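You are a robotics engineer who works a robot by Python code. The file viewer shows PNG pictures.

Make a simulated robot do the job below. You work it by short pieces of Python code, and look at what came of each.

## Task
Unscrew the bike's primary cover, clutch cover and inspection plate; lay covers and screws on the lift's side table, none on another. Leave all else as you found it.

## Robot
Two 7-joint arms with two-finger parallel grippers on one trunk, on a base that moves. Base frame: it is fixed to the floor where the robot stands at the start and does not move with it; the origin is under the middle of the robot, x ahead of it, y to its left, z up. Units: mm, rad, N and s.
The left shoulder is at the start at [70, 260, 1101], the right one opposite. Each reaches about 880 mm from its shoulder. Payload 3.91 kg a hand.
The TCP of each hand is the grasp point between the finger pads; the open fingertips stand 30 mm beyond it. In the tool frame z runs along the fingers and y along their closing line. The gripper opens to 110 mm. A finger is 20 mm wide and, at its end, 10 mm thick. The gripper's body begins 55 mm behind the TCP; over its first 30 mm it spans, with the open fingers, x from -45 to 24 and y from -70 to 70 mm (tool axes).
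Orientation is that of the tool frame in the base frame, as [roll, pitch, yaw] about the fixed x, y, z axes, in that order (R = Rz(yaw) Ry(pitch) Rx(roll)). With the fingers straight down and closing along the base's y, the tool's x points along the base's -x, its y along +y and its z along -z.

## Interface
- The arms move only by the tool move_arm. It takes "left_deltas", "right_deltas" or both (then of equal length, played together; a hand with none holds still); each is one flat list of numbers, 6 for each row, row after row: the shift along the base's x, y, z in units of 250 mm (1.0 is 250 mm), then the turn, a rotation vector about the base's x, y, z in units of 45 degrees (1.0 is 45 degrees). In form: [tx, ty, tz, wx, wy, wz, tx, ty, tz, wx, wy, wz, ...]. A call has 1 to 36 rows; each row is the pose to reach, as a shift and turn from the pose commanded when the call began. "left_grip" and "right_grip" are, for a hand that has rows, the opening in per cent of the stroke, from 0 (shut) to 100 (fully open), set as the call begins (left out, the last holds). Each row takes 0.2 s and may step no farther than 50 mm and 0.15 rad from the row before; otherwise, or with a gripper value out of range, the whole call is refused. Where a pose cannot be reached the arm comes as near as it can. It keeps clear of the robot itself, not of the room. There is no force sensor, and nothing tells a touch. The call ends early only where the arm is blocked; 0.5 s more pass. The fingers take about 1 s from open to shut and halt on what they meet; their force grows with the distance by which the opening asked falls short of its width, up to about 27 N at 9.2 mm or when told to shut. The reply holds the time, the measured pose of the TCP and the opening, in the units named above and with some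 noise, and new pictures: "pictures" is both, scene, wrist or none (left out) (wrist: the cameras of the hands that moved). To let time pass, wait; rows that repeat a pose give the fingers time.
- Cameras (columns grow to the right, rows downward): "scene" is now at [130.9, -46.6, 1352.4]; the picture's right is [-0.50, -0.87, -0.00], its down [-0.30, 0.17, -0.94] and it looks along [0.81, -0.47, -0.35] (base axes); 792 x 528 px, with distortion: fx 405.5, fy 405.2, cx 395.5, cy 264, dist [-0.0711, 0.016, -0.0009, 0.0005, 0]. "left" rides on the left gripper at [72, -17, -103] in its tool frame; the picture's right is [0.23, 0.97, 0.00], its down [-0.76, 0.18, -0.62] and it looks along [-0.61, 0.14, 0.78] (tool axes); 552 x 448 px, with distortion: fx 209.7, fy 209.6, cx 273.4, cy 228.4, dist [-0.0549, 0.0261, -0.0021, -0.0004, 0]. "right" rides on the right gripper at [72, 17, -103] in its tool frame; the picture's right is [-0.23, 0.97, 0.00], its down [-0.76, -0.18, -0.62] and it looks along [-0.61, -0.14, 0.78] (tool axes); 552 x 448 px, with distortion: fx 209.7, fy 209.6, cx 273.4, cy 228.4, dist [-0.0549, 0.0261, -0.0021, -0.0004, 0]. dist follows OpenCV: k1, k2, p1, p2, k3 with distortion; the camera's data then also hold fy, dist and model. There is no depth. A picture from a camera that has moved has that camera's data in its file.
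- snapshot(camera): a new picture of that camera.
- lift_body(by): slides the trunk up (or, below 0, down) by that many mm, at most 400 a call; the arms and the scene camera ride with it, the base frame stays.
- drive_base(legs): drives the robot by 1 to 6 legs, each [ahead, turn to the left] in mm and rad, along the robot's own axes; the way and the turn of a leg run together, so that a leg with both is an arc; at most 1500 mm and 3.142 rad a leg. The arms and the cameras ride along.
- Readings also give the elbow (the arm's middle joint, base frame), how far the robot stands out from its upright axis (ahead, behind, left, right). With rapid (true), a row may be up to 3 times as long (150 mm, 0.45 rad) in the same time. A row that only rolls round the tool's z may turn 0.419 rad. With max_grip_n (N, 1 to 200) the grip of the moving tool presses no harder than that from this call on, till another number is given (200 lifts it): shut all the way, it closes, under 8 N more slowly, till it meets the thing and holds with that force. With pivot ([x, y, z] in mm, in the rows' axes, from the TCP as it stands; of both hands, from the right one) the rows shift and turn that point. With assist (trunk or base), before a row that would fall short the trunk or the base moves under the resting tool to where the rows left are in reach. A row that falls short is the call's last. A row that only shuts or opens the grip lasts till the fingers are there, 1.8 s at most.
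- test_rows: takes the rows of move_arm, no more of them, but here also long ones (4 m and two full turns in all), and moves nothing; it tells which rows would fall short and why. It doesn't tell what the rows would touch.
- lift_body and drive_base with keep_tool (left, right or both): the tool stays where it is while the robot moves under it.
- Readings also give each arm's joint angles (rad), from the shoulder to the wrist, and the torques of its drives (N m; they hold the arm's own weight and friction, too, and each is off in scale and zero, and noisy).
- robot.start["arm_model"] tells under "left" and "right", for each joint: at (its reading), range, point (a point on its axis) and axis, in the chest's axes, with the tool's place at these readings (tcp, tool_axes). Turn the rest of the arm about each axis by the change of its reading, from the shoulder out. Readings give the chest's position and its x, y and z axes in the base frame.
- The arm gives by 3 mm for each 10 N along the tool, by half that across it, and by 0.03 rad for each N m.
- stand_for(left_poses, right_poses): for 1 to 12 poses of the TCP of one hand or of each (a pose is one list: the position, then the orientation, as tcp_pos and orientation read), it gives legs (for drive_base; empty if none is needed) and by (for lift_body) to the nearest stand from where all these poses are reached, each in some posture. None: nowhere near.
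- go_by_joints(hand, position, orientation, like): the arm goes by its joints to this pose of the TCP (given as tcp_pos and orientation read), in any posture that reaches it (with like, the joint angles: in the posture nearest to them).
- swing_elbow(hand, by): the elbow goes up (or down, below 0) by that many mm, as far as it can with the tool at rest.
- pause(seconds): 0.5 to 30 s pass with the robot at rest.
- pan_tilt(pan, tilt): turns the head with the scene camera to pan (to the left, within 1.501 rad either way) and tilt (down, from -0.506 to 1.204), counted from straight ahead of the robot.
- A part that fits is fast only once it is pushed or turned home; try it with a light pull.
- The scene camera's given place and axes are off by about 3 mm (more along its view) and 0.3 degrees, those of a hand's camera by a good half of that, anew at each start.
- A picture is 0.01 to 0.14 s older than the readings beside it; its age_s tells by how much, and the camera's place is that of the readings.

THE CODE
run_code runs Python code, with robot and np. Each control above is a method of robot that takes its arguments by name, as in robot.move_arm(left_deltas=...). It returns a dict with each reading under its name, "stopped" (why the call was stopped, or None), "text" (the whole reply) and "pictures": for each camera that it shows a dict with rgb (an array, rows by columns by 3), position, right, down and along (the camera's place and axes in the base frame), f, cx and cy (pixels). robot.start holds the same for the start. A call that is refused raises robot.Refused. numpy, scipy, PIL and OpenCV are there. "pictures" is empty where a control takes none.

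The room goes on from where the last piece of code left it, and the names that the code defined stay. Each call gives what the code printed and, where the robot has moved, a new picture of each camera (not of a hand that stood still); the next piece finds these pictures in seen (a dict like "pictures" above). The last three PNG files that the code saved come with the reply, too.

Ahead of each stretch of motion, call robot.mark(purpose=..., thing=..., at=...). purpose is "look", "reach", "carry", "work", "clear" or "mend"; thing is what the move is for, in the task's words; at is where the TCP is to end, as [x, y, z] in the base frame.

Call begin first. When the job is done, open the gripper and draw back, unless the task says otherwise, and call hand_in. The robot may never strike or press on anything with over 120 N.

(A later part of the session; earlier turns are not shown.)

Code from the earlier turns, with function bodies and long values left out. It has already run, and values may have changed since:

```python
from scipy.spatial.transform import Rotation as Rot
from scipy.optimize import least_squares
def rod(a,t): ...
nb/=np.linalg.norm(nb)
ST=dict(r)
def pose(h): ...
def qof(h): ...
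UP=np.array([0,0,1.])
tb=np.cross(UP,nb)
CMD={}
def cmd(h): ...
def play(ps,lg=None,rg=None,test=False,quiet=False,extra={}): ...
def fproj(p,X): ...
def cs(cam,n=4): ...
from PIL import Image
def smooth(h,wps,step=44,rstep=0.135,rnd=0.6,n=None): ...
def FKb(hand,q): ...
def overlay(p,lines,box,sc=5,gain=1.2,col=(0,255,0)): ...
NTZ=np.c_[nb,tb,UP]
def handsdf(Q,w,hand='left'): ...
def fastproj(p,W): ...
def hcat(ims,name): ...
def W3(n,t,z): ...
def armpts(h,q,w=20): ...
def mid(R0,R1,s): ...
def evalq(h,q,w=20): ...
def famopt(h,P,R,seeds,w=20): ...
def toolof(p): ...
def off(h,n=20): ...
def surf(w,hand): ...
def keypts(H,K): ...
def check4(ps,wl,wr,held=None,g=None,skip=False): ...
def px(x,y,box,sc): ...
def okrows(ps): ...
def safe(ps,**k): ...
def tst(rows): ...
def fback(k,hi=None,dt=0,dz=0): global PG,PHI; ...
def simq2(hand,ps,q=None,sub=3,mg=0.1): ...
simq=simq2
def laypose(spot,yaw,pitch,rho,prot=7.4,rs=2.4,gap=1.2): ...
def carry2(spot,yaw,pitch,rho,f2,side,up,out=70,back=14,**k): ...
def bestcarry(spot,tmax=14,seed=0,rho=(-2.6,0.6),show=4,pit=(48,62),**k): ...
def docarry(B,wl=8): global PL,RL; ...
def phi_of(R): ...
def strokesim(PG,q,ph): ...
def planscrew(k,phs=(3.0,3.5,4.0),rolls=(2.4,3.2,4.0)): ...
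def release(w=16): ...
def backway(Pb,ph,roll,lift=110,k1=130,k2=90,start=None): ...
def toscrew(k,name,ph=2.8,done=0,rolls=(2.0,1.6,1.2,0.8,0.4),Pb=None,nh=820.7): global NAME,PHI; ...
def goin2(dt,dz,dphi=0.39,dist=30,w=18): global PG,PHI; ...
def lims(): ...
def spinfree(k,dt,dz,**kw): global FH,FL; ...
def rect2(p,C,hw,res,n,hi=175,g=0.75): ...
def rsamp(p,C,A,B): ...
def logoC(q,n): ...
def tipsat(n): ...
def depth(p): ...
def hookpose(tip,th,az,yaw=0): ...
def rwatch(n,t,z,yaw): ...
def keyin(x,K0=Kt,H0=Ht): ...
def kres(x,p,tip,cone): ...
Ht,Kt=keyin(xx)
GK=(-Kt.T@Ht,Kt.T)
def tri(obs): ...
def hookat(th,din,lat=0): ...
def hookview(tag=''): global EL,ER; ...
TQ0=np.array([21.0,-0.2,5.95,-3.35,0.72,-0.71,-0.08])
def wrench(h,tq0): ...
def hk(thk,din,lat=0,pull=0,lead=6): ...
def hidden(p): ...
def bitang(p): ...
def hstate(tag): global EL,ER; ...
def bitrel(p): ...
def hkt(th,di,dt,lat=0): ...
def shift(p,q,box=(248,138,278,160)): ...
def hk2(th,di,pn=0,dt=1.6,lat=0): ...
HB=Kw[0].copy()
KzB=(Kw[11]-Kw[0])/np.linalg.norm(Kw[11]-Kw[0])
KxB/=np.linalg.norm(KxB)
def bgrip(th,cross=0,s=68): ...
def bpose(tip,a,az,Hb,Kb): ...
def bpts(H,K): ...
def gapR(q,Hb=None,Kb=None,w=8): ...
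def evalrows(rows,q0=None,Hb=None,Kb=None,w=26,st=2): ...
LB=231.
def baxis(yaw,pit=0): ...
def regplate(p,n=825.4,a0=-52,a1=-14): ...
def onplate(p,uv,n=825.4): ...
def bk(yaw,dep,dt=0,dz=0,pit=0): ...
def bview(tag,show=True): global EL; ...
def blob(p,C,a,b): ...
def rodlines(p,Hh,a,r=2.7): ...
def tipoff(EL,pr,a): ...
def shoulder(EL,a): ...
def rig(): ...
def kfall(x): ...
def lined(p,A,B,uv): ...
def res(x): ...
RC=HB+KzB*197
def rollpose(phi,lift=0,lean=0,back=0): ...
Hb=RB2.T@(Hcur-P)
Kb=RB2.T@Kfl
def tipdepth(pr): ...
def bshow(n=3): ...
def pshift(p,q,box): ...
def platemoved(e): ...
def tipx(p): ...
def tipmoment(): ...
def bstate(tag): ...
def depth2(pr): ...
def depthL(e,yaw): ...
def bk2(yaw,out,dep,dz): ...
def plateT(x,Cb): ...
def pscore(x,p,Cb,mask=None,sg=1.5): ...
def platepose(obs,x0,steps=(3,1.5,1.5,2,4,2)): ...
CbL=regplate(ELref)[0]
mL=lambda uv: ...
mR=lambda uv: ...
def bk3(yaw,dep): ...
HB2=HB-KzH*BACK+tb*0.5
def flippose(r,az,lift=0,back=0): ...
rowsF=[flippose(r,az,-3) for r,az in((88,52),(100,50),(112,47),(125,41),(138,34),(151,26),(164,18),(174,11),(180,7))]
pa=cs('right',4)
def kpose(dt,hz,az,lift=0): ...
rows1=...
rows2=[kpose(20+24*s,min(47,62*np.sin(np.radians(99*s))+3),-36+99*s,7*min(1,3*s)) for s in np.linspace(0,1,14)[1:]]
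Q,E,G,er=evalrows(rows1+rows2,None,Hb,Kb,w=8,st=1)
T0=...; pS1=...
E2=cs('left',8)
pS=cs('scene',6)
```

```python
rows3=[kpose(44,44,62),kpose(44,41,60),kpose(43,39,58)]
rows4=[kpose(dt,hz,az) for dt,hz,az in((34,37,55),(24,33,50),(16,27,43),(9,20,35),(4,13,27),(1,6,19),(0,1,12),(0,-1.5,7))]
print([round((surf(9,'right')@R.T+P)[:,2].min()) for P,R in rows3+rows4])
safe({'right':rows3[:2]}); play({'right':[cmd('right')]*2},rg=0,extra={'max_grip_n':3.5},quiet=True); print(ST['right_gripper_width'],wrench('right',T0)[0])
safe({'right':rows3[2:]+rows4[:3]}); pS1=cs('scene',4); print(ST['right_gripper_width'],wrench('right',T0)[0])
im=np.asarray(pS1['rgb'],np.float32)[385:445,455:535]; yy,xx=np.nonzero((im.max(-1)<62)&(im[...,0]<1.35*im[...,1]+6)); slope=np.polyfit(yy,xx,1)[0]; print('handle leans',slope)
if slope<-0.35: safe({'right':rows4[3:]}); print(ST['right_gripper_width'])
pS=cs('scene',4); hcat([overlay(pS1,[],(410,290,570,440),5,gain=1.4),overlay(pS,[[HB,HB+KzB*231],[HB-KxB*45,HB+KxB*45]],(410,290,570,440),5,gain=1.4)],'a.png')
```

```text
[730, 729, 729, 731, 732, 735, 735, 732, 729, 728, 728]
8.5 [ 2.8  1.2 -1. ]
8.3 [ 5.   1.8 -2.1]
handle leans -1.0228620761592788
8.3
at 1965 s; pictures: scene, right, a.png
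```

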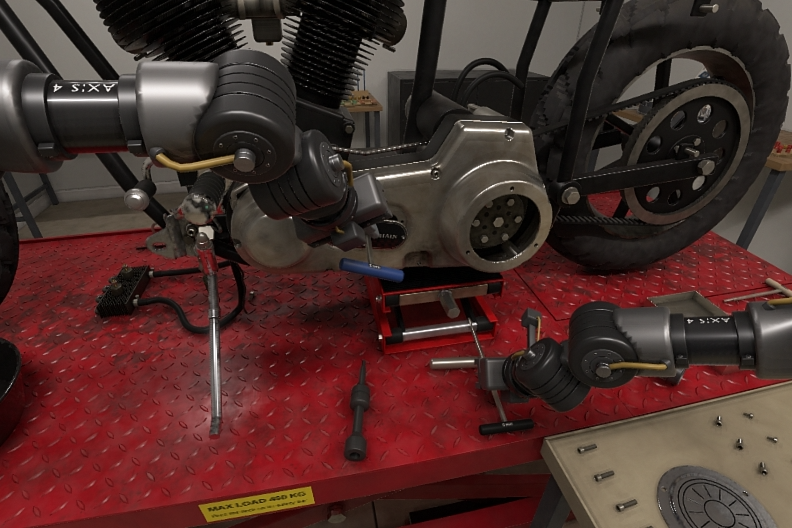

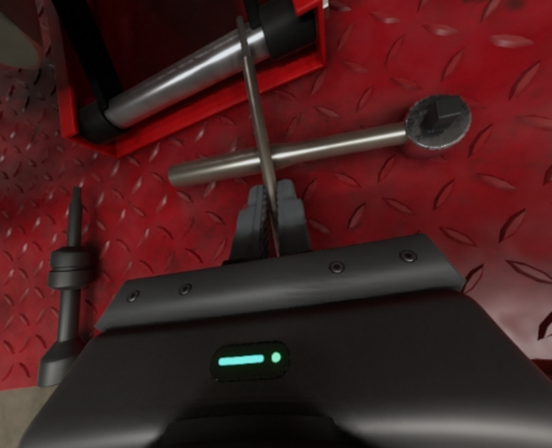

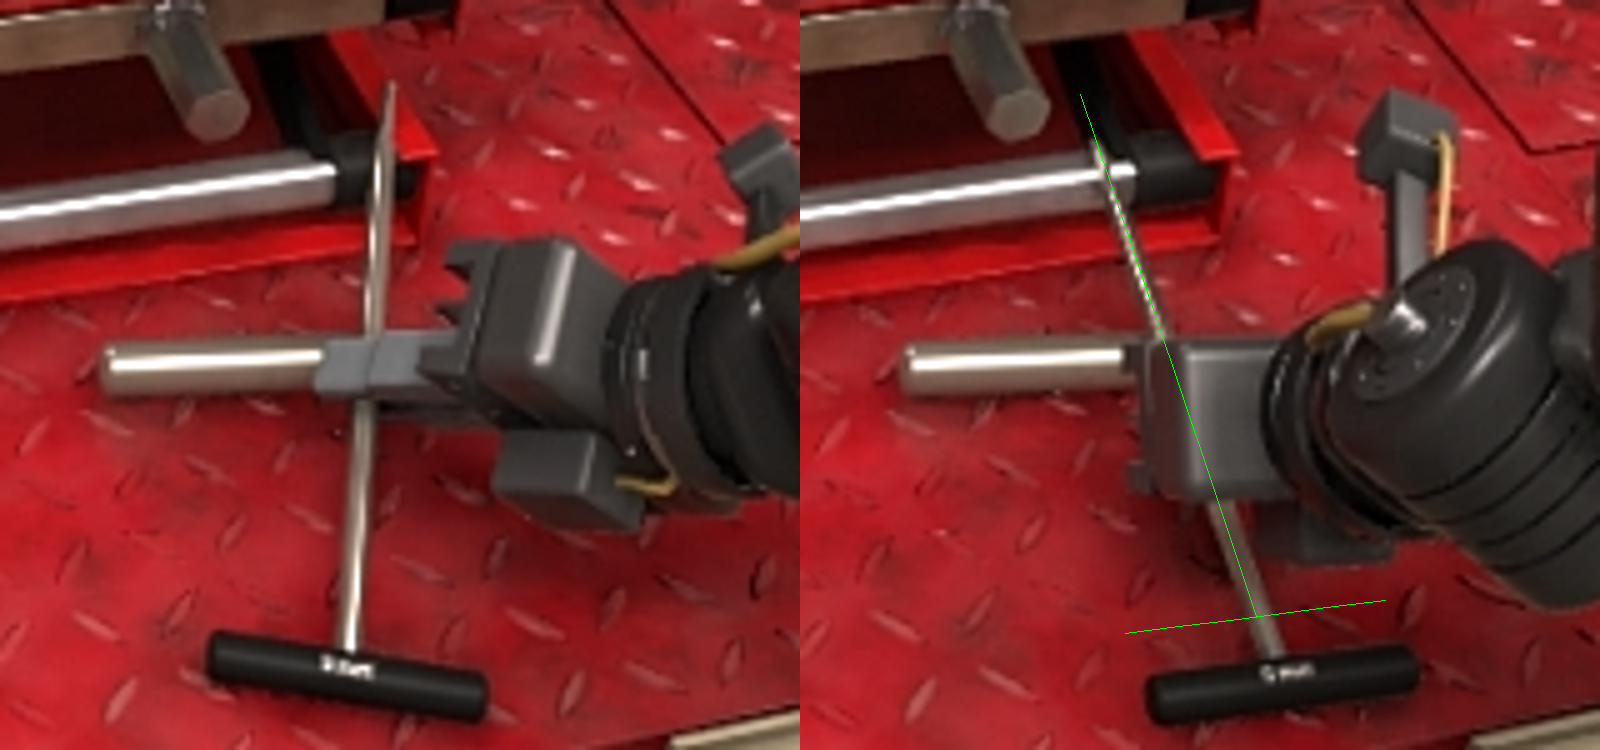

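```python
P0,R0=cmd('right'); safe({'right':[(P0+KzB*3+UP*0.5,R0),(P0+KzB*6+UP*0.5,R0)]})
robot.mark(purpose='clear',thing='5 mm key',at=[float(v) for v in P0+UP*70-nb*40])
play({'right':[cmd('right')]},rg=20,extra={'max_grip_n':200},quiet=True); P0,R0=cmd('right')
safe({'right':[(P0-R0[:,2]*10+UP*4,R0),(P0-R0[:,2]*30+UP*16,R0),(P0-R0[:,2]*50+UP*40,R0)]})
E2=cs('left',8); pS=cs('scene',6)
CbS=regplate(BVs:=pS)[0] if False else W3(825.4,-493.9,1011.2)
hcat([overlay(E2,[],(130,90,390,270),3,gain=1.7),overlay(pS,[],(335,185,425,290),5,gain=1.5),overlay(pS,[],(440,300,560,445),3,gain=1.4)],'a.png')
print(sorted((platepose([(E2,CbL,mL)],[-22+k*0.3,0,-7,0,k,a]) for k in(-15,0,10) for a in(-5,4)),key=lambda r:-r[1])[:3])
```

```text
[(array([-23.9,  -6.6,  -0.3,   2.4,   1.2,   2.6]), np.float64(0.26)), (array([ -8.2,   5.3, -10. ,  -5.1,  -0.6,  -1.9]), np.float64(0.22)), (array([-18. ,   0.9,  -7.5,  -0.1,   4.8,  -4.3]), np.float64(0.13))]
at 1968 s; pictures: scene, right, a.png
```

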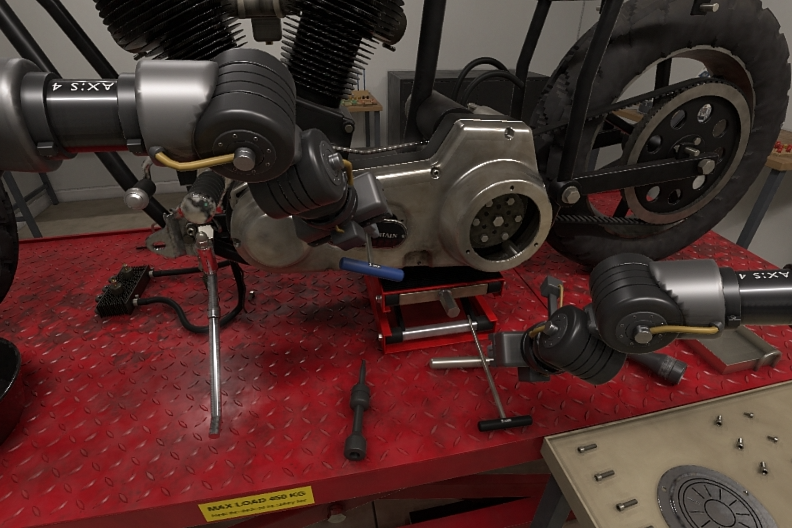

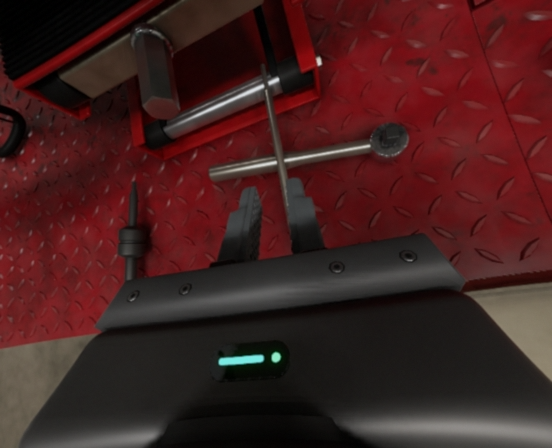

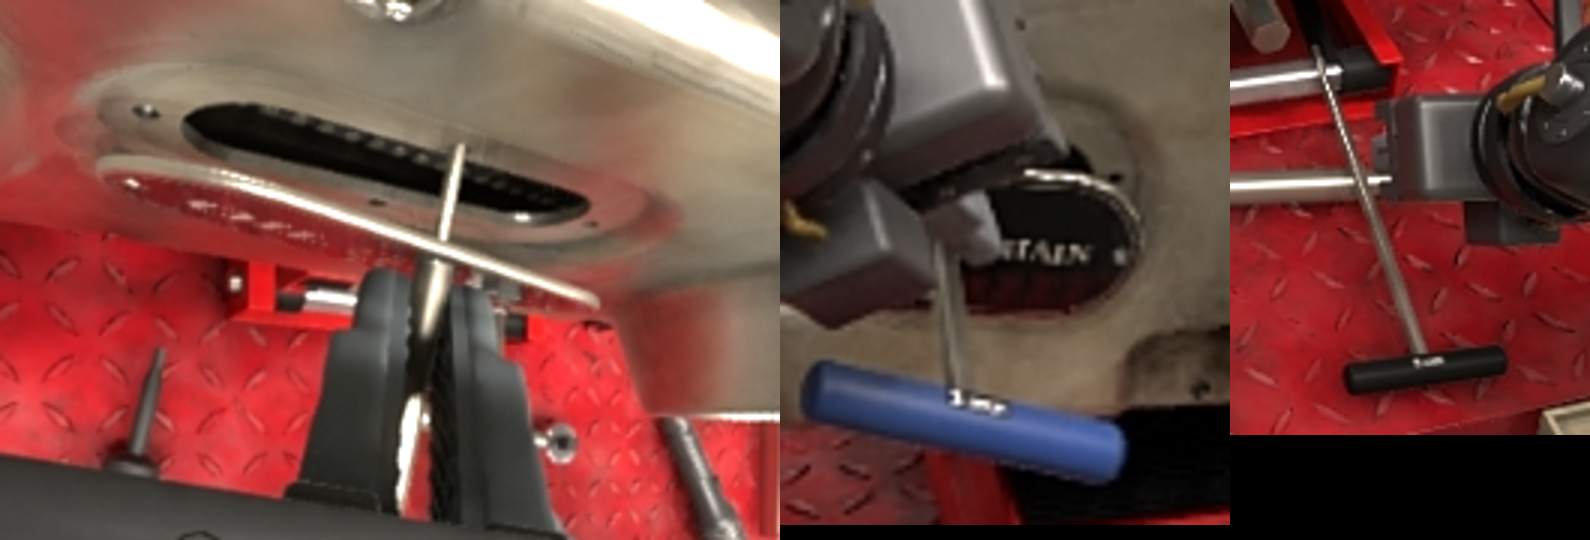

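```python
PL0,RL0=cmd('left'); Sh=Ht+Kt[:,2]*91.; S0=PL0+RL0@Sh; aL=RL0@Kt[:,2]; print('shoulder',(S0@NTZ).round(1),'axis',(aL@NTZ).round(2))
def leftat(out,dt,dz,tilt,roll,yaw):
    Rn=rod(UP,np.radians(yaw))@rod(-tb,np.radians(tilt))@rod(aL,np.radians(roll))@RL0; S=S0-nb*out+tb*dt+UP*dz; return S-Rn@Sh,Rn,S
def pinch(Cp,Rp,psi,cam,x0=24,p=4.5,back=0):
    n_,t_,z_=Rp.T; s=np.radians(psi); z=n_*np.cos(s)+t_*np.sin(s); x=(n_*np.sin(s)-t_*np.cos(s))*cam; R=np.c_[x,np.cross(z,x),z]
    return Cp-t_*x0+n_*(p+1.5-10*abs(np.sin(s)))-z*(30+back),R
SL8=surf(8,'left'); res_=[]
for out in(70,110):
  for roll in(0,-20,-35):
    for yaw in(0,-20):
        P,R,S=leftat(out,10,0,6,roll,yaw); ql=simq('left',smooth('left',[(P,R)],n=6))[-1]; el=evalq('left',ql); Rp=rod(UP,np.radians(yaw))@rod(-tb,np.radians(12))@NTZ; Cp=S-Rp[:,2]*19
        CaL,raL=armpts('left',ql,8); kpL,krL=keypts(P+R@Ht,R@Kt); SLw=SL8@R.T+P; PL_,RL_=P,R
        for psi in(35,45):
            for cam in(1,-1):
                P2,R2=pinch(Cp,Rp,psi,cam); g=handsdf((SLw-P2)@R2,70,'right').min()
                if g<3: continue
                b=famopt('right',P2,R2,[qof('right'),[1.6,0.6,-1.3,1.85,-0.8,0,-0.2],[2.1,0.2,-2.3,1.87,0.46,-0.9,0.56]])
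                if b is not None: res_.append((out,roll,yaw,psi,cam,round(el[0],2),b[:4],gapR(b[4],w=70).round(),b[4]))
for r in sorted(res_,key=lambda r:-min(r[5],r[6][0],r[7].min()/50))[:14]: print(r[:6],np.round(r[6],2),r[7],r[8])
```

```text
shoulder [ 805.1 -490.7 1026.1] axis [ 0.92 -0.    0.38]
(110, 0, -20, 45, -1, np.float64(0.31)) [  0.33   0.33 185.   146.  ] [ 12.  71.  18. 117.] [ 1.42  0.43 -1.89  2.19  0.94 -0.86  2.24]
(110, -20, -20, 45, -1, np.float64(0.33)) [  0.33   0.33 185.   146.  ] [ 12.  96.  20. 117.] [ 1.42  0.43 -1.89  2.19  0.94 -0.86  2.24]
(110, -35, -20, 45, -1, np.float64(0.38)) [  0.33   0.33 185.   146.  ] [ 12. 103.  24. 117.] [ 1.42  0.43 -1.89  2.19  0.94 -0.86  2.24]
(110, -20, 0, 45, -1, np.float64(0.22)) [ 0.46  0.46 67.   69.  ] [11. 99. 22. 92.] [ 0.94  0.51 -0.97  2.03 -0.18 -0.31  2.54]
(110, 0, 0, 45, -1, np.float64(0.23)) [ 0.46  0.46 67.   69.  ] [10. 74. 20. 92.] [ 0.94  0.51 -0.97  2.03 -0.18 -0.31  2.54]
(70, -20, 0, 45, -1, np.float64(0.34)) [ 0.46  0.46 78.   80.  ] [ 9. 96. 18. 61.] [ 0.99  0.46 -0.99  1.89 -0.18 -0.23  2.54]
(70, -35, 0, 45, -1, np.float64(0.34)) [ 0.46  0.46 78.   80.  ] [  9. 103.  21.  61.] [ 0.99  0.46 -0.99  1.89 -0.18 -0.23  2.54]
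(70, -35, -20, 35, -1, np.float64(0.52)) [  0.47   0.47 114.   116.  ] [ 9. 97.  9. 76.] [ 1.18  0.3  -1.6   2.04  0.97 -0.91  1.97]
(110, -35, -20, 35, -1, np.float64(0.38)) [ 0.33  0.33 65.   67.  ] [  9.  98.   9. 117.] [ 1.03  0.27 -1.5   2.19  1.1  -0.92  1.64]
(70, 0, 0, 45, -1, np.float64(0.31)) [ 0.46  0.46 78.   80.  ] [ 8. 71. 16. 61.] [ 0.99  0.46 -0.99  1.89 -0.18 -0.23  2.54]
(70, -35, 0, 45, 1, np.float64(0.34)) [  0.64   0.64 101.   151.  ] [  9. 104.   8.  38.] [ 1.54  0.53 -1.89  1.88  0.5  -0.26 -0.32]
(110, -35, 0, 45, -1, np.float64(0.21)) [ 0.46  0.46 67.   69.  ] [  8. 104.  22.  92.] [ 0.94  0.51 -0.97  2.03 -0.18 -0.31  2.54]
(70, 0, 0, 45, 1, np.float64(0.31)) [  0.64   0.64 101.   151.  ] [ 9. 73.  7. 38.] [ 1.54  0.53 -1.89  1.88  0.5  -0.26 -0.32]
(70, 0, -20, 45, -1, np.float64(0.44)) [  0.48   0.48 162.   145.  ] [ 7. 73. 16. 79.] [ 1.6   0.37 -2.09  2.04  0.92 -0.83  2.53]
at 1968 s; pictures: none, as the robot has not moved
```

```python
def layplate(n,t,yaw,Rrel,Crel,dz=0):
    """tool pose that has the plate level, face up, at (n,t); yaw 0: its left end points along +n"""
    f=rod(UP,yaw)@nb; Rp=np.c_[-UP,f,np.cross(-UP,f)]; R=Rp@Rrel.T; P=W3(n,t,0)-R@Crel; low=(np.array([[10,0,30.],[-10,0,30.]])@R.T)[:,2].min(); P[2]=721.5-low+dz; return P,R
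PLh,RLh,S_=leftat(75,10,0,6,-25,-8); Rp_=rod(UP,np.radians(-8))@rod(-tb,np.radians(12))@NTZ; Cp_=S_-Rp_[:,2]*19
ql=simq('left',smooth('left',[(PLh,RLh)],n=6))[-1]; print(evalq('left',ql)); CaL,raL=armpts('left',ql,8); kpL,krL=keypts(PLh+RLh@Ht,RLh@Kt); SLw=SL8@RLh.T+PLh; PL_,RL_=PLh,RLh
P0,R0=cmd('right'); CH={}
for cam in(1,-1):
    P2,R2=pinch(Cp_,Rp_,44,cam,x0=26); P1,_=pinch(Cp_,Rp_,44,cam,x0=26,back=55); Rrel=R2.T@Rp_; Crel=R2.T@(Cp_-P2)
    rows=smooth('right',[(W3(650,-720,900),mid(R0,R2,0.5)),(P1,R2)]); Q,E,G,er=evalrows(rows+[(P2,R2)],w=72,st=1); print('cam',cam,len(rows),E.min(0).round(2),G.min(0).round(),Q[-1].round(2),round(er,1))
    old=CMD['right']; CMD['right']=(P2,R2)
    for n_,t_ in((460,-1200),(400,-1200)):
        for yaw in(-0.2,-0.7,-1.2,-1.57):
            P3,R3=layplate(n_,t_,yaw,Rrel,Crel); r2=smooth('right',[(P2-tb*110-nb*40,mid(R2,R3,0.1)),(P3+UP*130+tb*60,mid(R2,R3,0.85)),(P3+UP*25,R3),(P3,R3)]); Q2=simq('right',r2,Q[-1]); E2_=np.array([evalq('right',q) for q in Q2])
            W_=surf(66,'right'); W_=W_[W_[:,2]<-50]@R3.T+P3; print('    ',n_,yaw,len(r2),E2_.min(0).round(2),Q2[-1].round(2),round(np.linalg.norm(FKb('right',Q2[-1])[0]-P3),1),'body low',W_[:,2].min().round())
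    CMD['right']=old
```

```text
(np.float64(0.36211515123784466), np.float64(59.90641446563484), np.float64(280.84504037438796))
cam 1 12 [  0.35 131.67 144.17] [ 12. 103.   6.  62.] [ 1.33  0.54 -1.6   1.99  0.38 -0.49 -0.53] 0.0
     460 -0.2 21 [ 0.13 96.66 90.66] [ 1.11  1.61 -1.59  1.5  -0.33  0.14  1.5 ] 0.0 body low 749.0
     460 -0.7 22 [ 0.06 96.67 90.67] [ 0.94  1.58 -1.37  1.75 -0.45 -0.46  1.98] 0.0 body low 749.0
     460 -1.2 24 [  0.06 -74.29 -72.29] [ 1.03 -0.04  1.24  1.73  1.07 -0.85 -1.72] 0.0 body low 749.0
     460 -1.57 26 [  0.1  -88.05 -86.05] [ 0.85  0.01  0.82  1.54  1.3  -0.65 -1.13] 0.0 body low 749.0
     400 -0.2 22 [ 0.07 96.66 90.66] [ 0.98  1.73 -1.6   1.57 -0.2   0.2   1.5 ] 0.0 body low 749.0
     400 -0.7 22 [-0.03 96.67 90.67] [ 0.57  1.73 -1.21  1.84 -0.23 -0.41  1.99] 0.0 body low 749.0
     400 -1.2 24 [ -0.04 -99.33 -97.33] [ 0.16  0.36  0.78  1.91 -0.39 -1.52  0.56] 0.0 body low 749.0
     400 -1.57 26 [  0.05 -97.   -95.  ] [ 0.84  0.    0.96  1.73  1.3  -0.71 -1.34] 0.0 body low 749.0
cam -1 19 [ -0.55 131.37 106.66] [ 21. 102.  26.  66.] [ 2.04 -0.02 -2.97  1.92  1.52 -0.77 -3.27] 10.2
     460 -0.2 21 [-0.45 96.61 90.61] [ 1.93  1.63 -2.34  1.49 -0.4   0.13 -1.69] 0.0 body low 758.0
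     460 -0.7 22 [-0.63 96.61 90.61] [ 1.49  1.58 -1.92  1.75 -0.46 -0.46 -1.16] 0.0 body low 758.0
     460 -1.2 24 [-3.76 96.36 65.57] [ 0.79  1.34 -0.93  1.72  5.15 -0.9  -6.76] 5.9 body low 758.0
     460 -1.57 26 [ -1.64 -36.46 -34.46] [ 0.59  0.44  0.04  1.41  1.82 -1.22 -3.94] 9.0 body low 758.0
     400 -0.2 22 [-0.45 96.6  90.6 ] [ 1.66  1.76 -2.07  1.55 -0.41  0.17 -1.77] 0.0 body low 758.0
     400 -0.7 22 [-0.71 96.61 90.61] [ 1.16  1.72 -1.68  1.84 -0.34 -0.42 -1.21] 0.0 body low 758.0
     400 -1.2 24 [-1.62 95.68 26.69] [ 0.45  1.16 -0.86  1.65  2.41 -2.06 -3.83] 14.9 body low 758.0
     400 -1.57 26 [ -2.08 -25.5  -23.5 ] [ 0.54  0.39  0.28  1.6   1.91 -1.12 -4.29] 0.0 body low 758.0
at 1968 s; pictures: none, as the robot has not moved
```

```python
P2,R2=pinch(Cp_,Rp_,44,1,x0=26); P1,_=pinch(Cp_,Rp_,44,1,x0=26,back=45)
ll=[(PL0-aL*d,RL0) for d in(2.5,7,13)]; old=CMD['left']; CMD['left']=ll[-1]; ll+=smooth('left',[(PLh,RLh)],n=10); CMD['left']=old
P0,R0=cmd('right'); rr=smooth('right',[(W3(640,-730,890),mid(R0,R2,0.5)),(P1-R2[:,2]*25-tb*10,R2),(P1,R2)],n=13); ps={'left':ll,'right':rr}
m,g_=check4(ps,8,76,'left',GK)
if g_[0]>10 and g_[2]>10 and m[2]>20 and m[5]>0.1 and okrows(ps):
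    robot.mark(purpose='carry',thing='inspection plate, on the key, to the right hand',at=[float(v) for v in PLh])
    safe(ps,rg=78); robot.pause(seconds=1.0); EL=cs('left',10); pr=cs('right',10); pS=cs('scene',6)
    def plines(C,Rp,dn=0):
        a=np.linspace(-np.pi/2,np.pi/2,9); o=np.r_[np.c_[36+29.5*np.cos(a),29.5*np.sin(a)],np.c_[-36-29.5*np.cos(a),-29.5*np.sin(a)]]; o=np.r_[o,o[:1]]; return [C+Rp[:,0]*dn+o[:,:1]*Rp[:,1]+o[:,1:]*Rp[:,2]]
    kl=plines(Cp_,Rp_); u=fproj(pS,Cp_[None])[0].astype(int)
    I=Image.new('RGB',(1680,1000)); I.paste(overlay(pr,kl,(160,60,380,260),4,gain=1.6),(0,0)); I.paste(overlay(EL,kl,(140,110,370,230),3,gain=1.6),(900,0)); I.paste(overlay(pS,kl,(u[0]-60,u[1]-45,u[0]+60,u[1]+45),6,gain=1.5),(900,400)); I.save('a.png')
```

```text
rows 13 {'arms': 42.0, 'envL': 14.0, 'envR': 60.0, 'forearms': 60.0, 'furn': 146.0, 'mgL': 0.36, 'mgR': 0.33} qL [ 1.9   0.72 -1.72  2.15 -0.51 -0.47 -0.25] qR [ 1.3   0.64 -1.62  2.12  0.42 -0.5  -0.58]
   hand-hand, arm-arm, key-hand, key-env [ 42. 121.  45. -14.] at [12 12 12  0]
at 1972 s; pictures: scene, right, left, a.png
```

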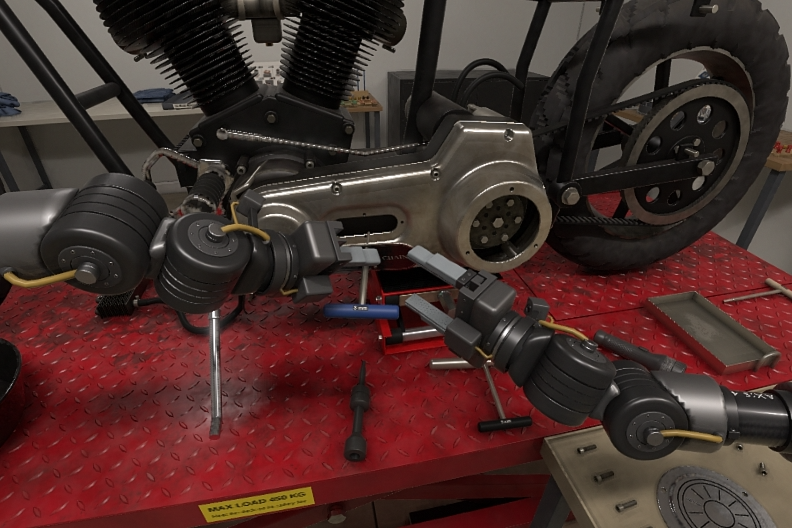

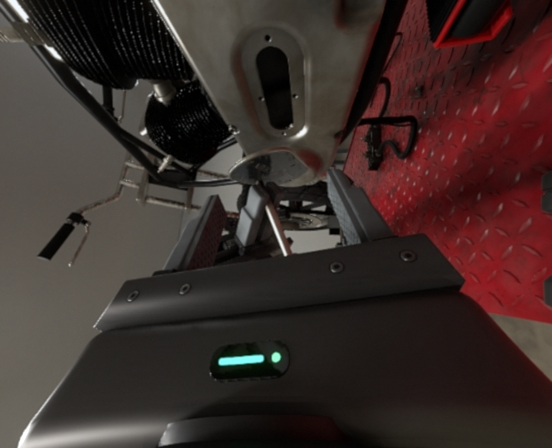

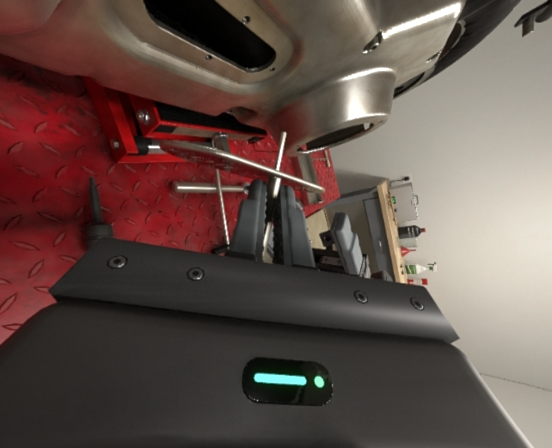

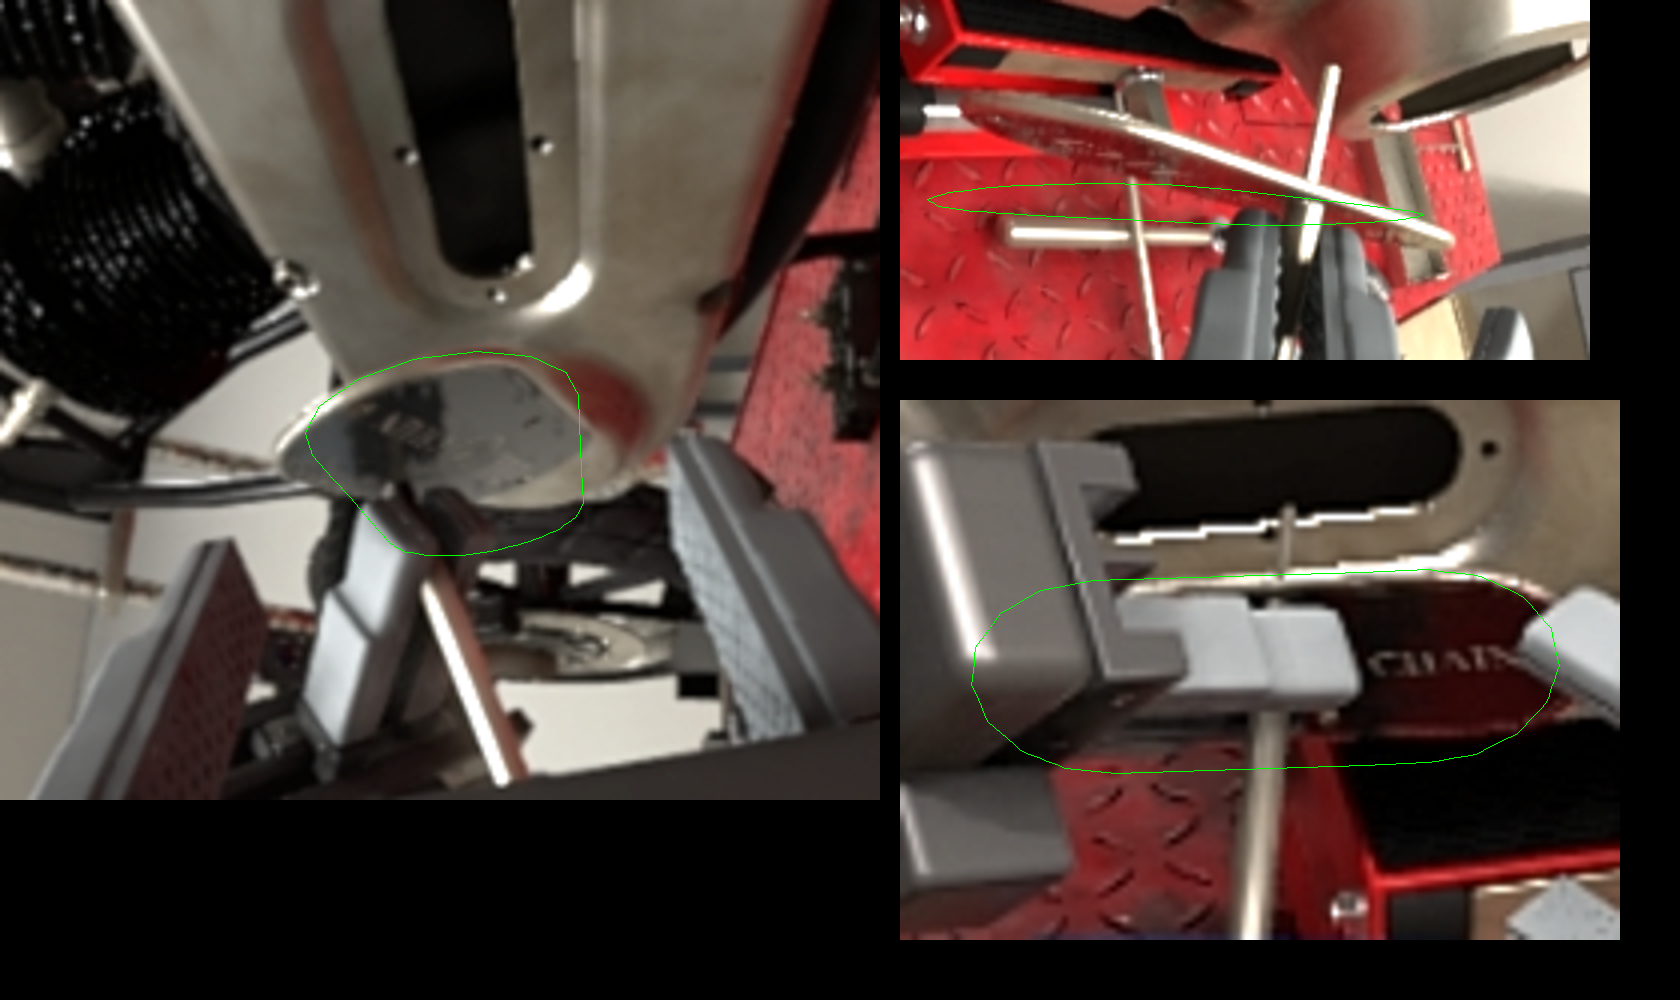

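```python
def pl_out(C,Rp,hw=29.5,hl=36,dn=0):
    a=np.linspace(-np.pi/2,np.pi/2,25); s=np.linspace(1,-1,20)[1:-1]; o=np.r_[np.c_[hl+hw*np.cos(a),hw*np.sin(a)],np.c_[hl*s,hw+0*s],np.c_[-hl-hw*np.cos(a),-hw*np.sin(a)],np.c_[-hl*s,-hw+0*s]]; o=np.r_[o,o[:1]]; return C+Rp[:,0]*dn+o[:,:1]*Rp[:,1]+o[:,1:]*Rp[:,2]
def polyd(uv,pts):
    A,B=uv[:-1],uv[1:]; d=B-A; t=np.clip(((pts[:,None]-A)*d).sum(-1)/(d*d).sum(-1),0,1); return np.linalg.norm(pts[:,None]-A-t[...,None]*d,axis=-1).min(1)
bs=(u[0]-60,u[1]-45)
oR=np.array([px(x,y,(160,60),4) for x,y in((277,455),(300,412),(350,380),(420,358),(480,352),(530,366),(580,400),(617,448),(612,480),(570,500),(510,509),(300,487))])
oL=np.array([px(x-900,y,(140,110),3) for x,y in((965,108),(1000,95),(1060,100),(1130,122),(1250,163),(1350,199),(1452,240),(1010,140),(1080,168),(1180,195))])
oS=np.array([px(x-900,y-400,bs,6) for x,y in((1150,586),(1300,570),(1450,568),(1520,585),(1100,741),(1400,739),(1520,719))])
Pm,Rm=toolof(EL); Sm=Pm+Rm@Sh; dRL=NTZ@np.array([2.6,1.6,0.3])
def ppose(x): Rp=Rot.from_rotvec(NTZ@np.radians(x[3:6])).as_matrix()@NTZ; return Sm+NTZ@x[:3]-Rp[:,2]*20,Rp
def res(x):
    C,Rp=ppose(x); O=pl_out(C,Rp,x[6],x[7]); return np.r_[polyd(fastproj(pr,O+dRL+NTZ@x[8:11]),oR),polyd(fastproj(EL,O),oL),polyd(fastproj(pS,O+NTZ@np.r_[0,x[11:13]]),oS)*1.3,x[:3]*0.4,(x[6]-29.5)*0.3,(x[7]-36)*0.3,x[8:13]*0.6]
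sol=min((least_squares(res,np.r_[0,0,0,0,-k,a,29.5,36,np.zeros(5)]) for k in(20,30) for a in(-15,-25)),key=lambda r:r.cost); print(sol.x.round(1),round(sol.cost,1))
Cf,Rf=ppose(sol.x); CfR=Cf+dRL+NTZ@sol.x[8:11]; print((CfR@NTZ).round(1),(NTZ.T@Rf).round(2),(Rm@Kt[:,2]@NTZ).round(2)); HW,HLn=sol.x[6:8]
I=Image.new('RGB',(1680,1000)); I.paste(overlay(pr,[pl_out(CfR,Rf,HW,HLn)],(160,60,380,260),4,gain=1.6),(0,0)); I.paste(overlay(EL,[pl_out(Cf,Rf,HW,HLn)],(140,110,370,230),3,gain=1.6),(900,0)); I.paste(overlay(pS,[pl_out(Cf,Rf,HW,HLn)],(u[0]-60,u[1]-45,u[0]+60,u[1]+45),6,gain=1.5),(900,400)); I.save('a.png')
ql=qof('left'); PL_,RL_,_=FKb('left',ql); PL_=Pm+dRL; RL_=Rm; CaL,raL=armpts('left',ql,8); kpL,krL=keypts(PL_+RL_@Ht,RL_@Kt); SLw=SL8@RL_.T+PL_
for psi in(40,46,52):
    P2,R2=pinch(CfR,Rf,psi,1,x0=27); q=simq('right',smooth('right',[(P2,R2)],n=6))[-1]; print(psi,np.round(evalq('right',q),2),gapR(q,w=72).round(),gapR(q,w=60).round(),q.round(2))
```

```text
[  3.9  -2.9  -0.8 -12.  -17.7 -17.1  29.2  42.7  -4.6  -0.8  -4.1   2.5  -0.9] 66.7
[ 736.7 -487.3 1004.5] [[ 0.91  0.32 -0.27]
 [-0.26  0.93  0.25]
 [ 0.33 -0.16  0.93]] [ 0.87 -0.12  0.48]
40 [  0.44 145.84 142.02] [11. 87. -0. 75.] [ 7. 87. -0. 77.] [ 1.25  0.45 -1.59  2.07  0.61 -0.79 -1.01]
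46 [  0.45 153.32 157.82] [12. 94.  5. 75.] [ 7. 94.  5. 77.] [ 1.33  0.51 -1.62  2.06  0.44 -0.69 -0.8 ]
52 [  0.48 138.51 172.56] [12. 99. 13. 74.] [  7. 102.  13.  74.] [ 1.4   0.56 -1.64  2.04  0.31 -0.57 -0.65]
at 1972 s; pictures: a.png
```

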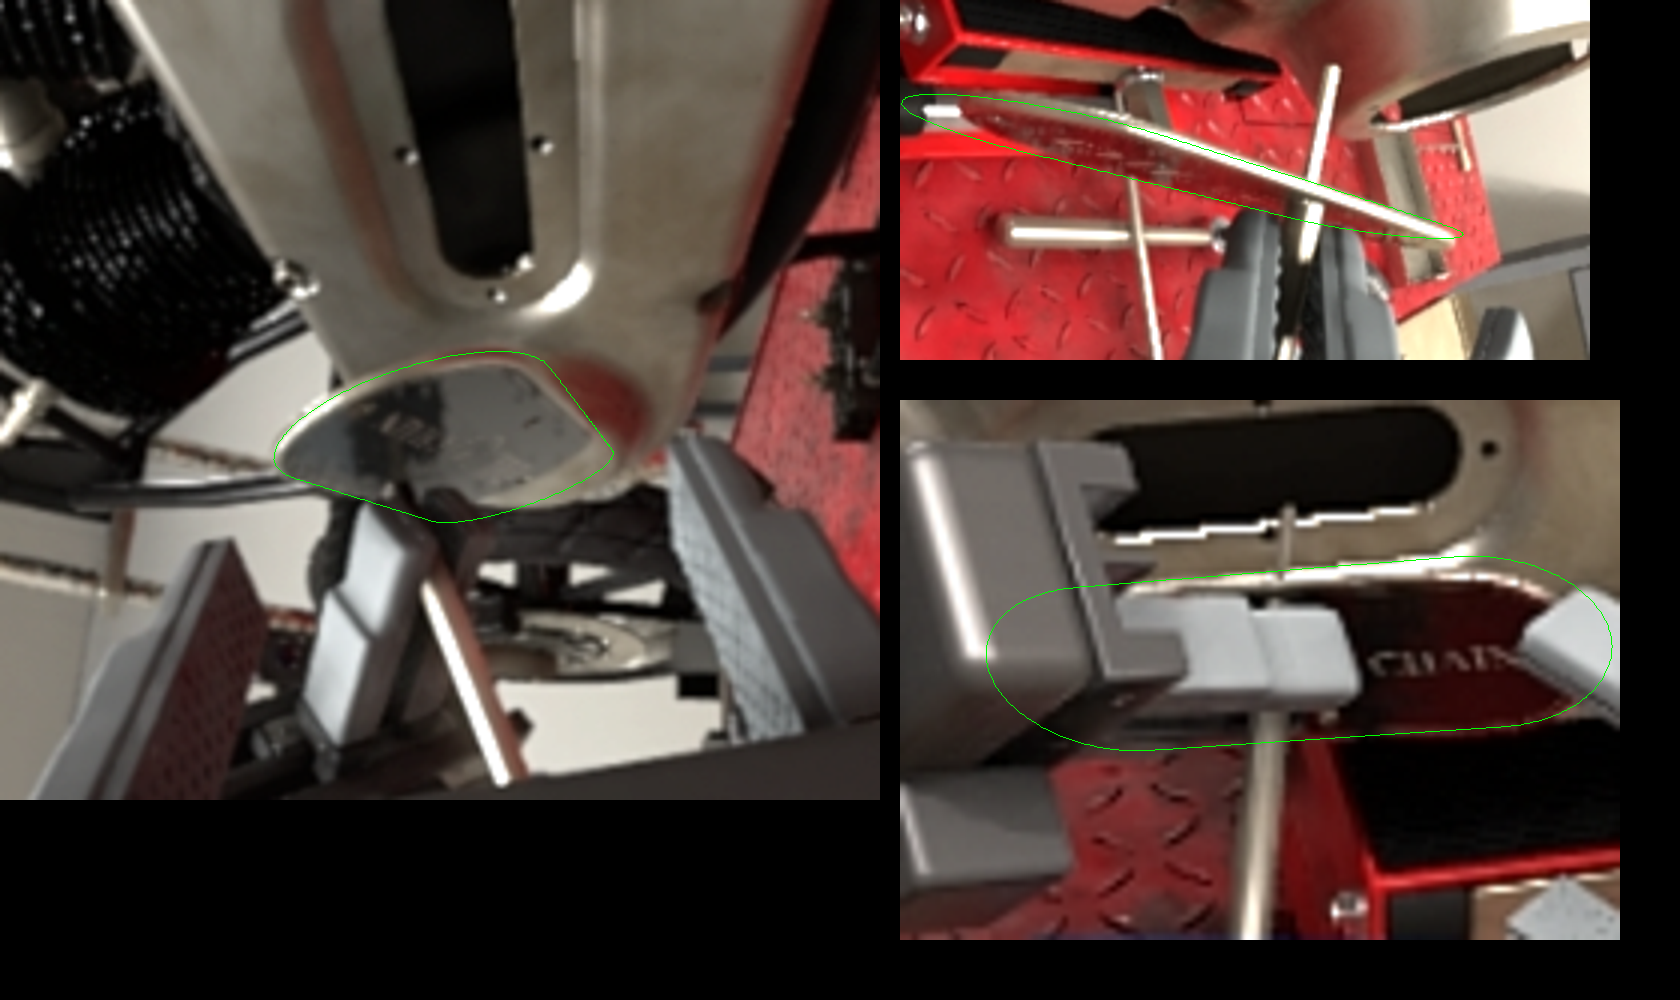

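```python
pr=cs('right',24); EL=cs('left',16); pS=cs('scene',12)
I=Image.new('RGB',(1700,1130)); I.paste(overlay(pr,[],(222,140,322,200),10,gain=1.7),(0,0)); I.paste(overlay(EL,[],(150,125,335,205),6,gain=1.5),(0,620)); I.paste(overlay(pS,[],(345,235,415,280),10,gain=2.2),(1000,0)); I.save('a.png')
```

```text
at 1972 s; pictures: a.png
```

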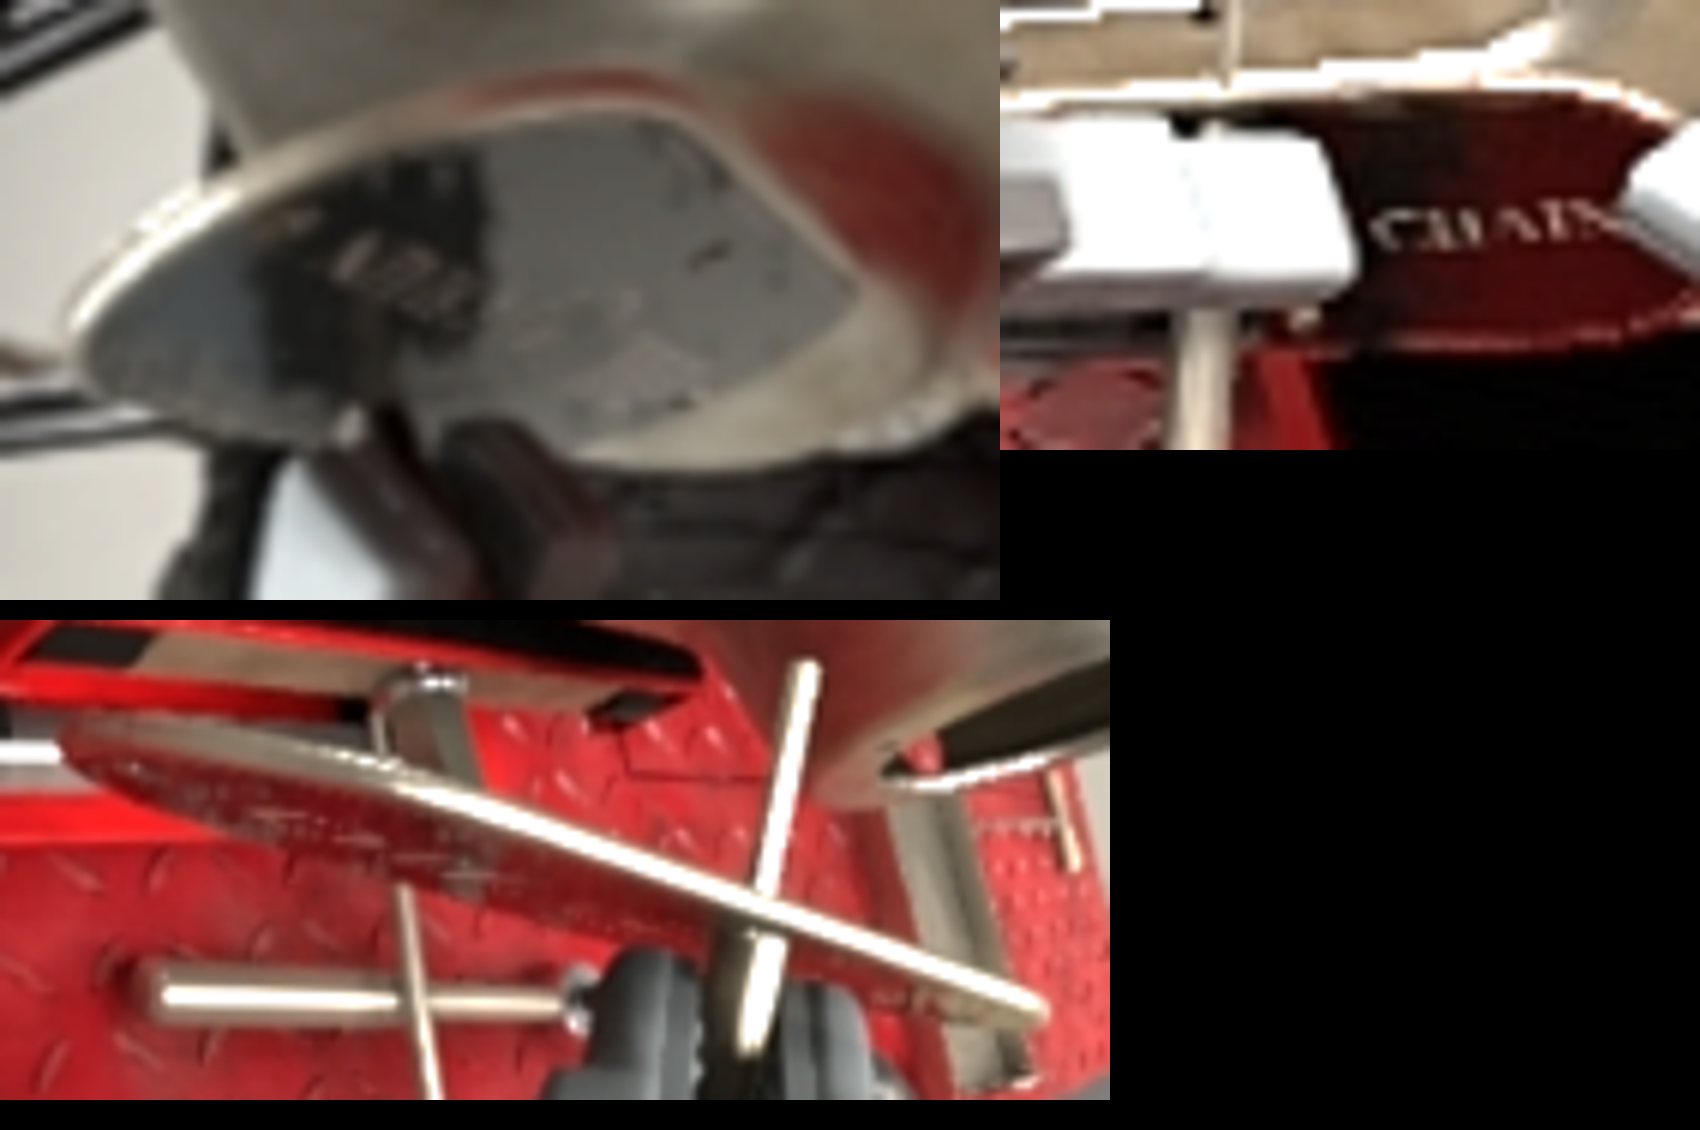

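```python
b1=(222,140); b2=(345,235); b3=(150,125)
oR=np.array([px(x,y,b1,10) for x,y in((88,350),(150,280),(250,200),(400,140),(560,108),(650,112),(740,180),(858,300),(830,340),(700,400),(580,445),(130,405),(230,440))])
oS=np.array([px(x-1000,y,b2,10) for x,y in((1150,105),(1400,90),(1560,92),(1640,118),(1400,345),(1560,341),(1660,322))]); oL=np.array([px(x,y-620,b3,6) for x,y in((85,760),(200,755),(400,808),(600,872),(220,832),(420,890),(600,935),(1030,1025))])
Pm,Rm=toolof(EL); Sm=Pm+Rm@Sh
def res(x):
    C,Rp=ppose(x); O=pl_out(C,Rp,x[6],x[7]); dR=dRL+NTZ@x[8:11]; dS=NTZ@np.r_[0,x[11:13]]; pt=lambda a,b:C+Rp[:,1]*a+Rp[:,2]*b
    return np.r_[polyd(fastproj(pr,O+dR),oR),polyd(fastproj(EL,O),oL)*0.7,polyd(fastproj(pS,O+dS),oS)*1.3,(fastproj(pr,np.array([pt(-59.3,0),pt(0,-18.9)])+dR)-[px(282,222,b1,10),px(708,258,b1,10)]).ravel()*0.7,
      (fastproj(pS,np.array([pt(0,-18.9),pt(-14.7,0),pt(-49.8,0)])+dS)-[px(303,318,b2,10),px(370,230,b2,10),px(615,215,b2,10)]).ravel(),x[:3]*0.5,(x[6]-25.5)*0.8,(x[7]-38)*0.8,x[8:13]*0.5]
sol=min((least_squares(res,np.r_[0,0,0,0,-k,a,25.5,38,np.zeros(5)],loss='soft_l1') for k in(20,30) for a in(-15,-22)),key=lambda r:r.cost); print(sol.x.round(1),round(sol.cost,1))
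Cf,Rf=ppose(sol.x); CfR=Cf+dRL+NTZ@sol.x[8:11]; print((CfR@NTZ).round(1),(NTZ.T@Rf).round(2))
PL_=Pm+dRL+NTZ@sol.x[8:11]; RL_=Rm; kpL,krL=keypts(PL_+RL_@Ht,RL_@Kt); SLw=SL8@RL_.T+PL_
P2,R2=pinch(CfR,Rf,46,1,x0=28,p=7.5); P1,_=pinch(CfR,Rf,46,1,x0=28,p=7.5,back=22); rows=smooth('right',[(P1-R2[:,2]*14,R2),(P1,R2)],step=25); Q,E,G,er=evalrows(rows+[(P2,R2)],w=76,st=1); print(E.min(0).round(2),G.min(0).round(),gapR(Q[-1],w=59).round())
ov=overlay(pr,[pl_out(CfR,Rf,*sol.x[6:8])],(222,140,322,200),7,gain=1.7)
if sol.cost<25 and G.min()>2:
    robot.mark(purpose='reach',thing='inspection plate',at=[float(v) for v in P2])
    safe({'right':rows+[((P1+P2)/2,R2),(P2,R2)]}); pr2,_=off('right',12); EL2=cs('left',10); pS2=cs('scene',8); kl=[pl_out(CfR,Rf,29.5,38,2.7)]
    I=Image.new('RGB',(1700,1100)); I.paste(overlay(pr2,kl,(160,90,390,260),4,gain=1.7),(0,0)); I.paste(overlay(EL2,[],(150,115,380,215),4,gain=1.5),(0,690)); I.paste(overlay(pS2,[],(345,225,445,300),7,gain=1.7),(1000,0)); I.paste(ov,(1000,600)); I.save('a.png')
else: ov.save('a.png')
```

```text
[  0.5  -3.6  -0.6 -13.1 -20.1 -19.2  27.1  37.7  -0.1  -0.2  -0.9  -0.3  -0.9] 6.2
[ 738.4 -488.  1008.2] [[ 0.89  0.36 -0.3 ]
 [-0.28  0.92  0.27]
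 [ 0.37 -0.16  0.91]]
[  0.36 154.11 147.2 ] [14. 92.  2. 71.] [ 9. 92.  2. 73.]
at 1972 s; pictures: a.png
```

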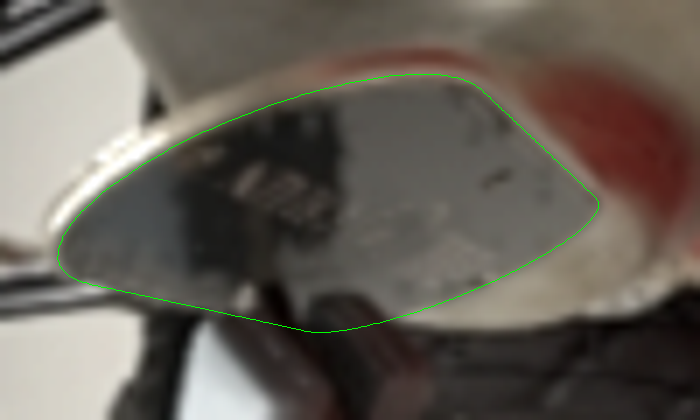

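```python
P2,R2=pinch(CfR,Rf,54,1,x0=28,p=7.5); P1,_=pinch(CfR,Rf,54,1,x0=28,p=7.5,back=22); rows=smooth('right',[(P1-R2[:,2]*14,R2),(P1,R2)],step=25); Q,E,G,er=evalrows(rows+[(P2,R2)],w=76,st=1); print(E.min(0).round(2),G.min(0).round(),gapR(Q[-1],w=59).round())
O=pl_out(CfR,Rf,29.5,38,1.5); print('plate to hand',[round(handsdf((O-P)@R,76,'right').min()) for P,R in rows+[(P2,R2)]])
if G.min()>5:
    robot.mark(purpose='reach',thing='inspection plate',at=[float(v) for v in P2])
    safe({'right':rows+[((P1+P2)/2,R2),(P2,R2)]}); pr2,_=off('right',12); EL2=cs('left',10); pS2=cs('scene',8); kl=[pl_out(CfR,Rf,27.1,37.7)]
    I=Image.new('RGB',(1700,1100)); I.paste(overlay(pr2,kl,(160,90,390,260),4,gain=1.7),(0,0)); I.paste(overlay(EL2,[],(150,115,380,215),4,gain=1.5),(0,690)); I.paste(overlay(pS2,[],(345,225,445,300),7,gain=1.7),(1000,0)); I.save('a.png')
```

```text
[  0.39 135.04 157.9 ] [15. 99. 13. 70.] [ 11. 101.  13.  73.]
plate to hand [21, 20, 12, 8]
right avg TCP [ 704.2 -532.7 1011. ] - cmd [-0.72 -1.3   0.68]
at 1974 s; pictures: scene, right, a.png
```

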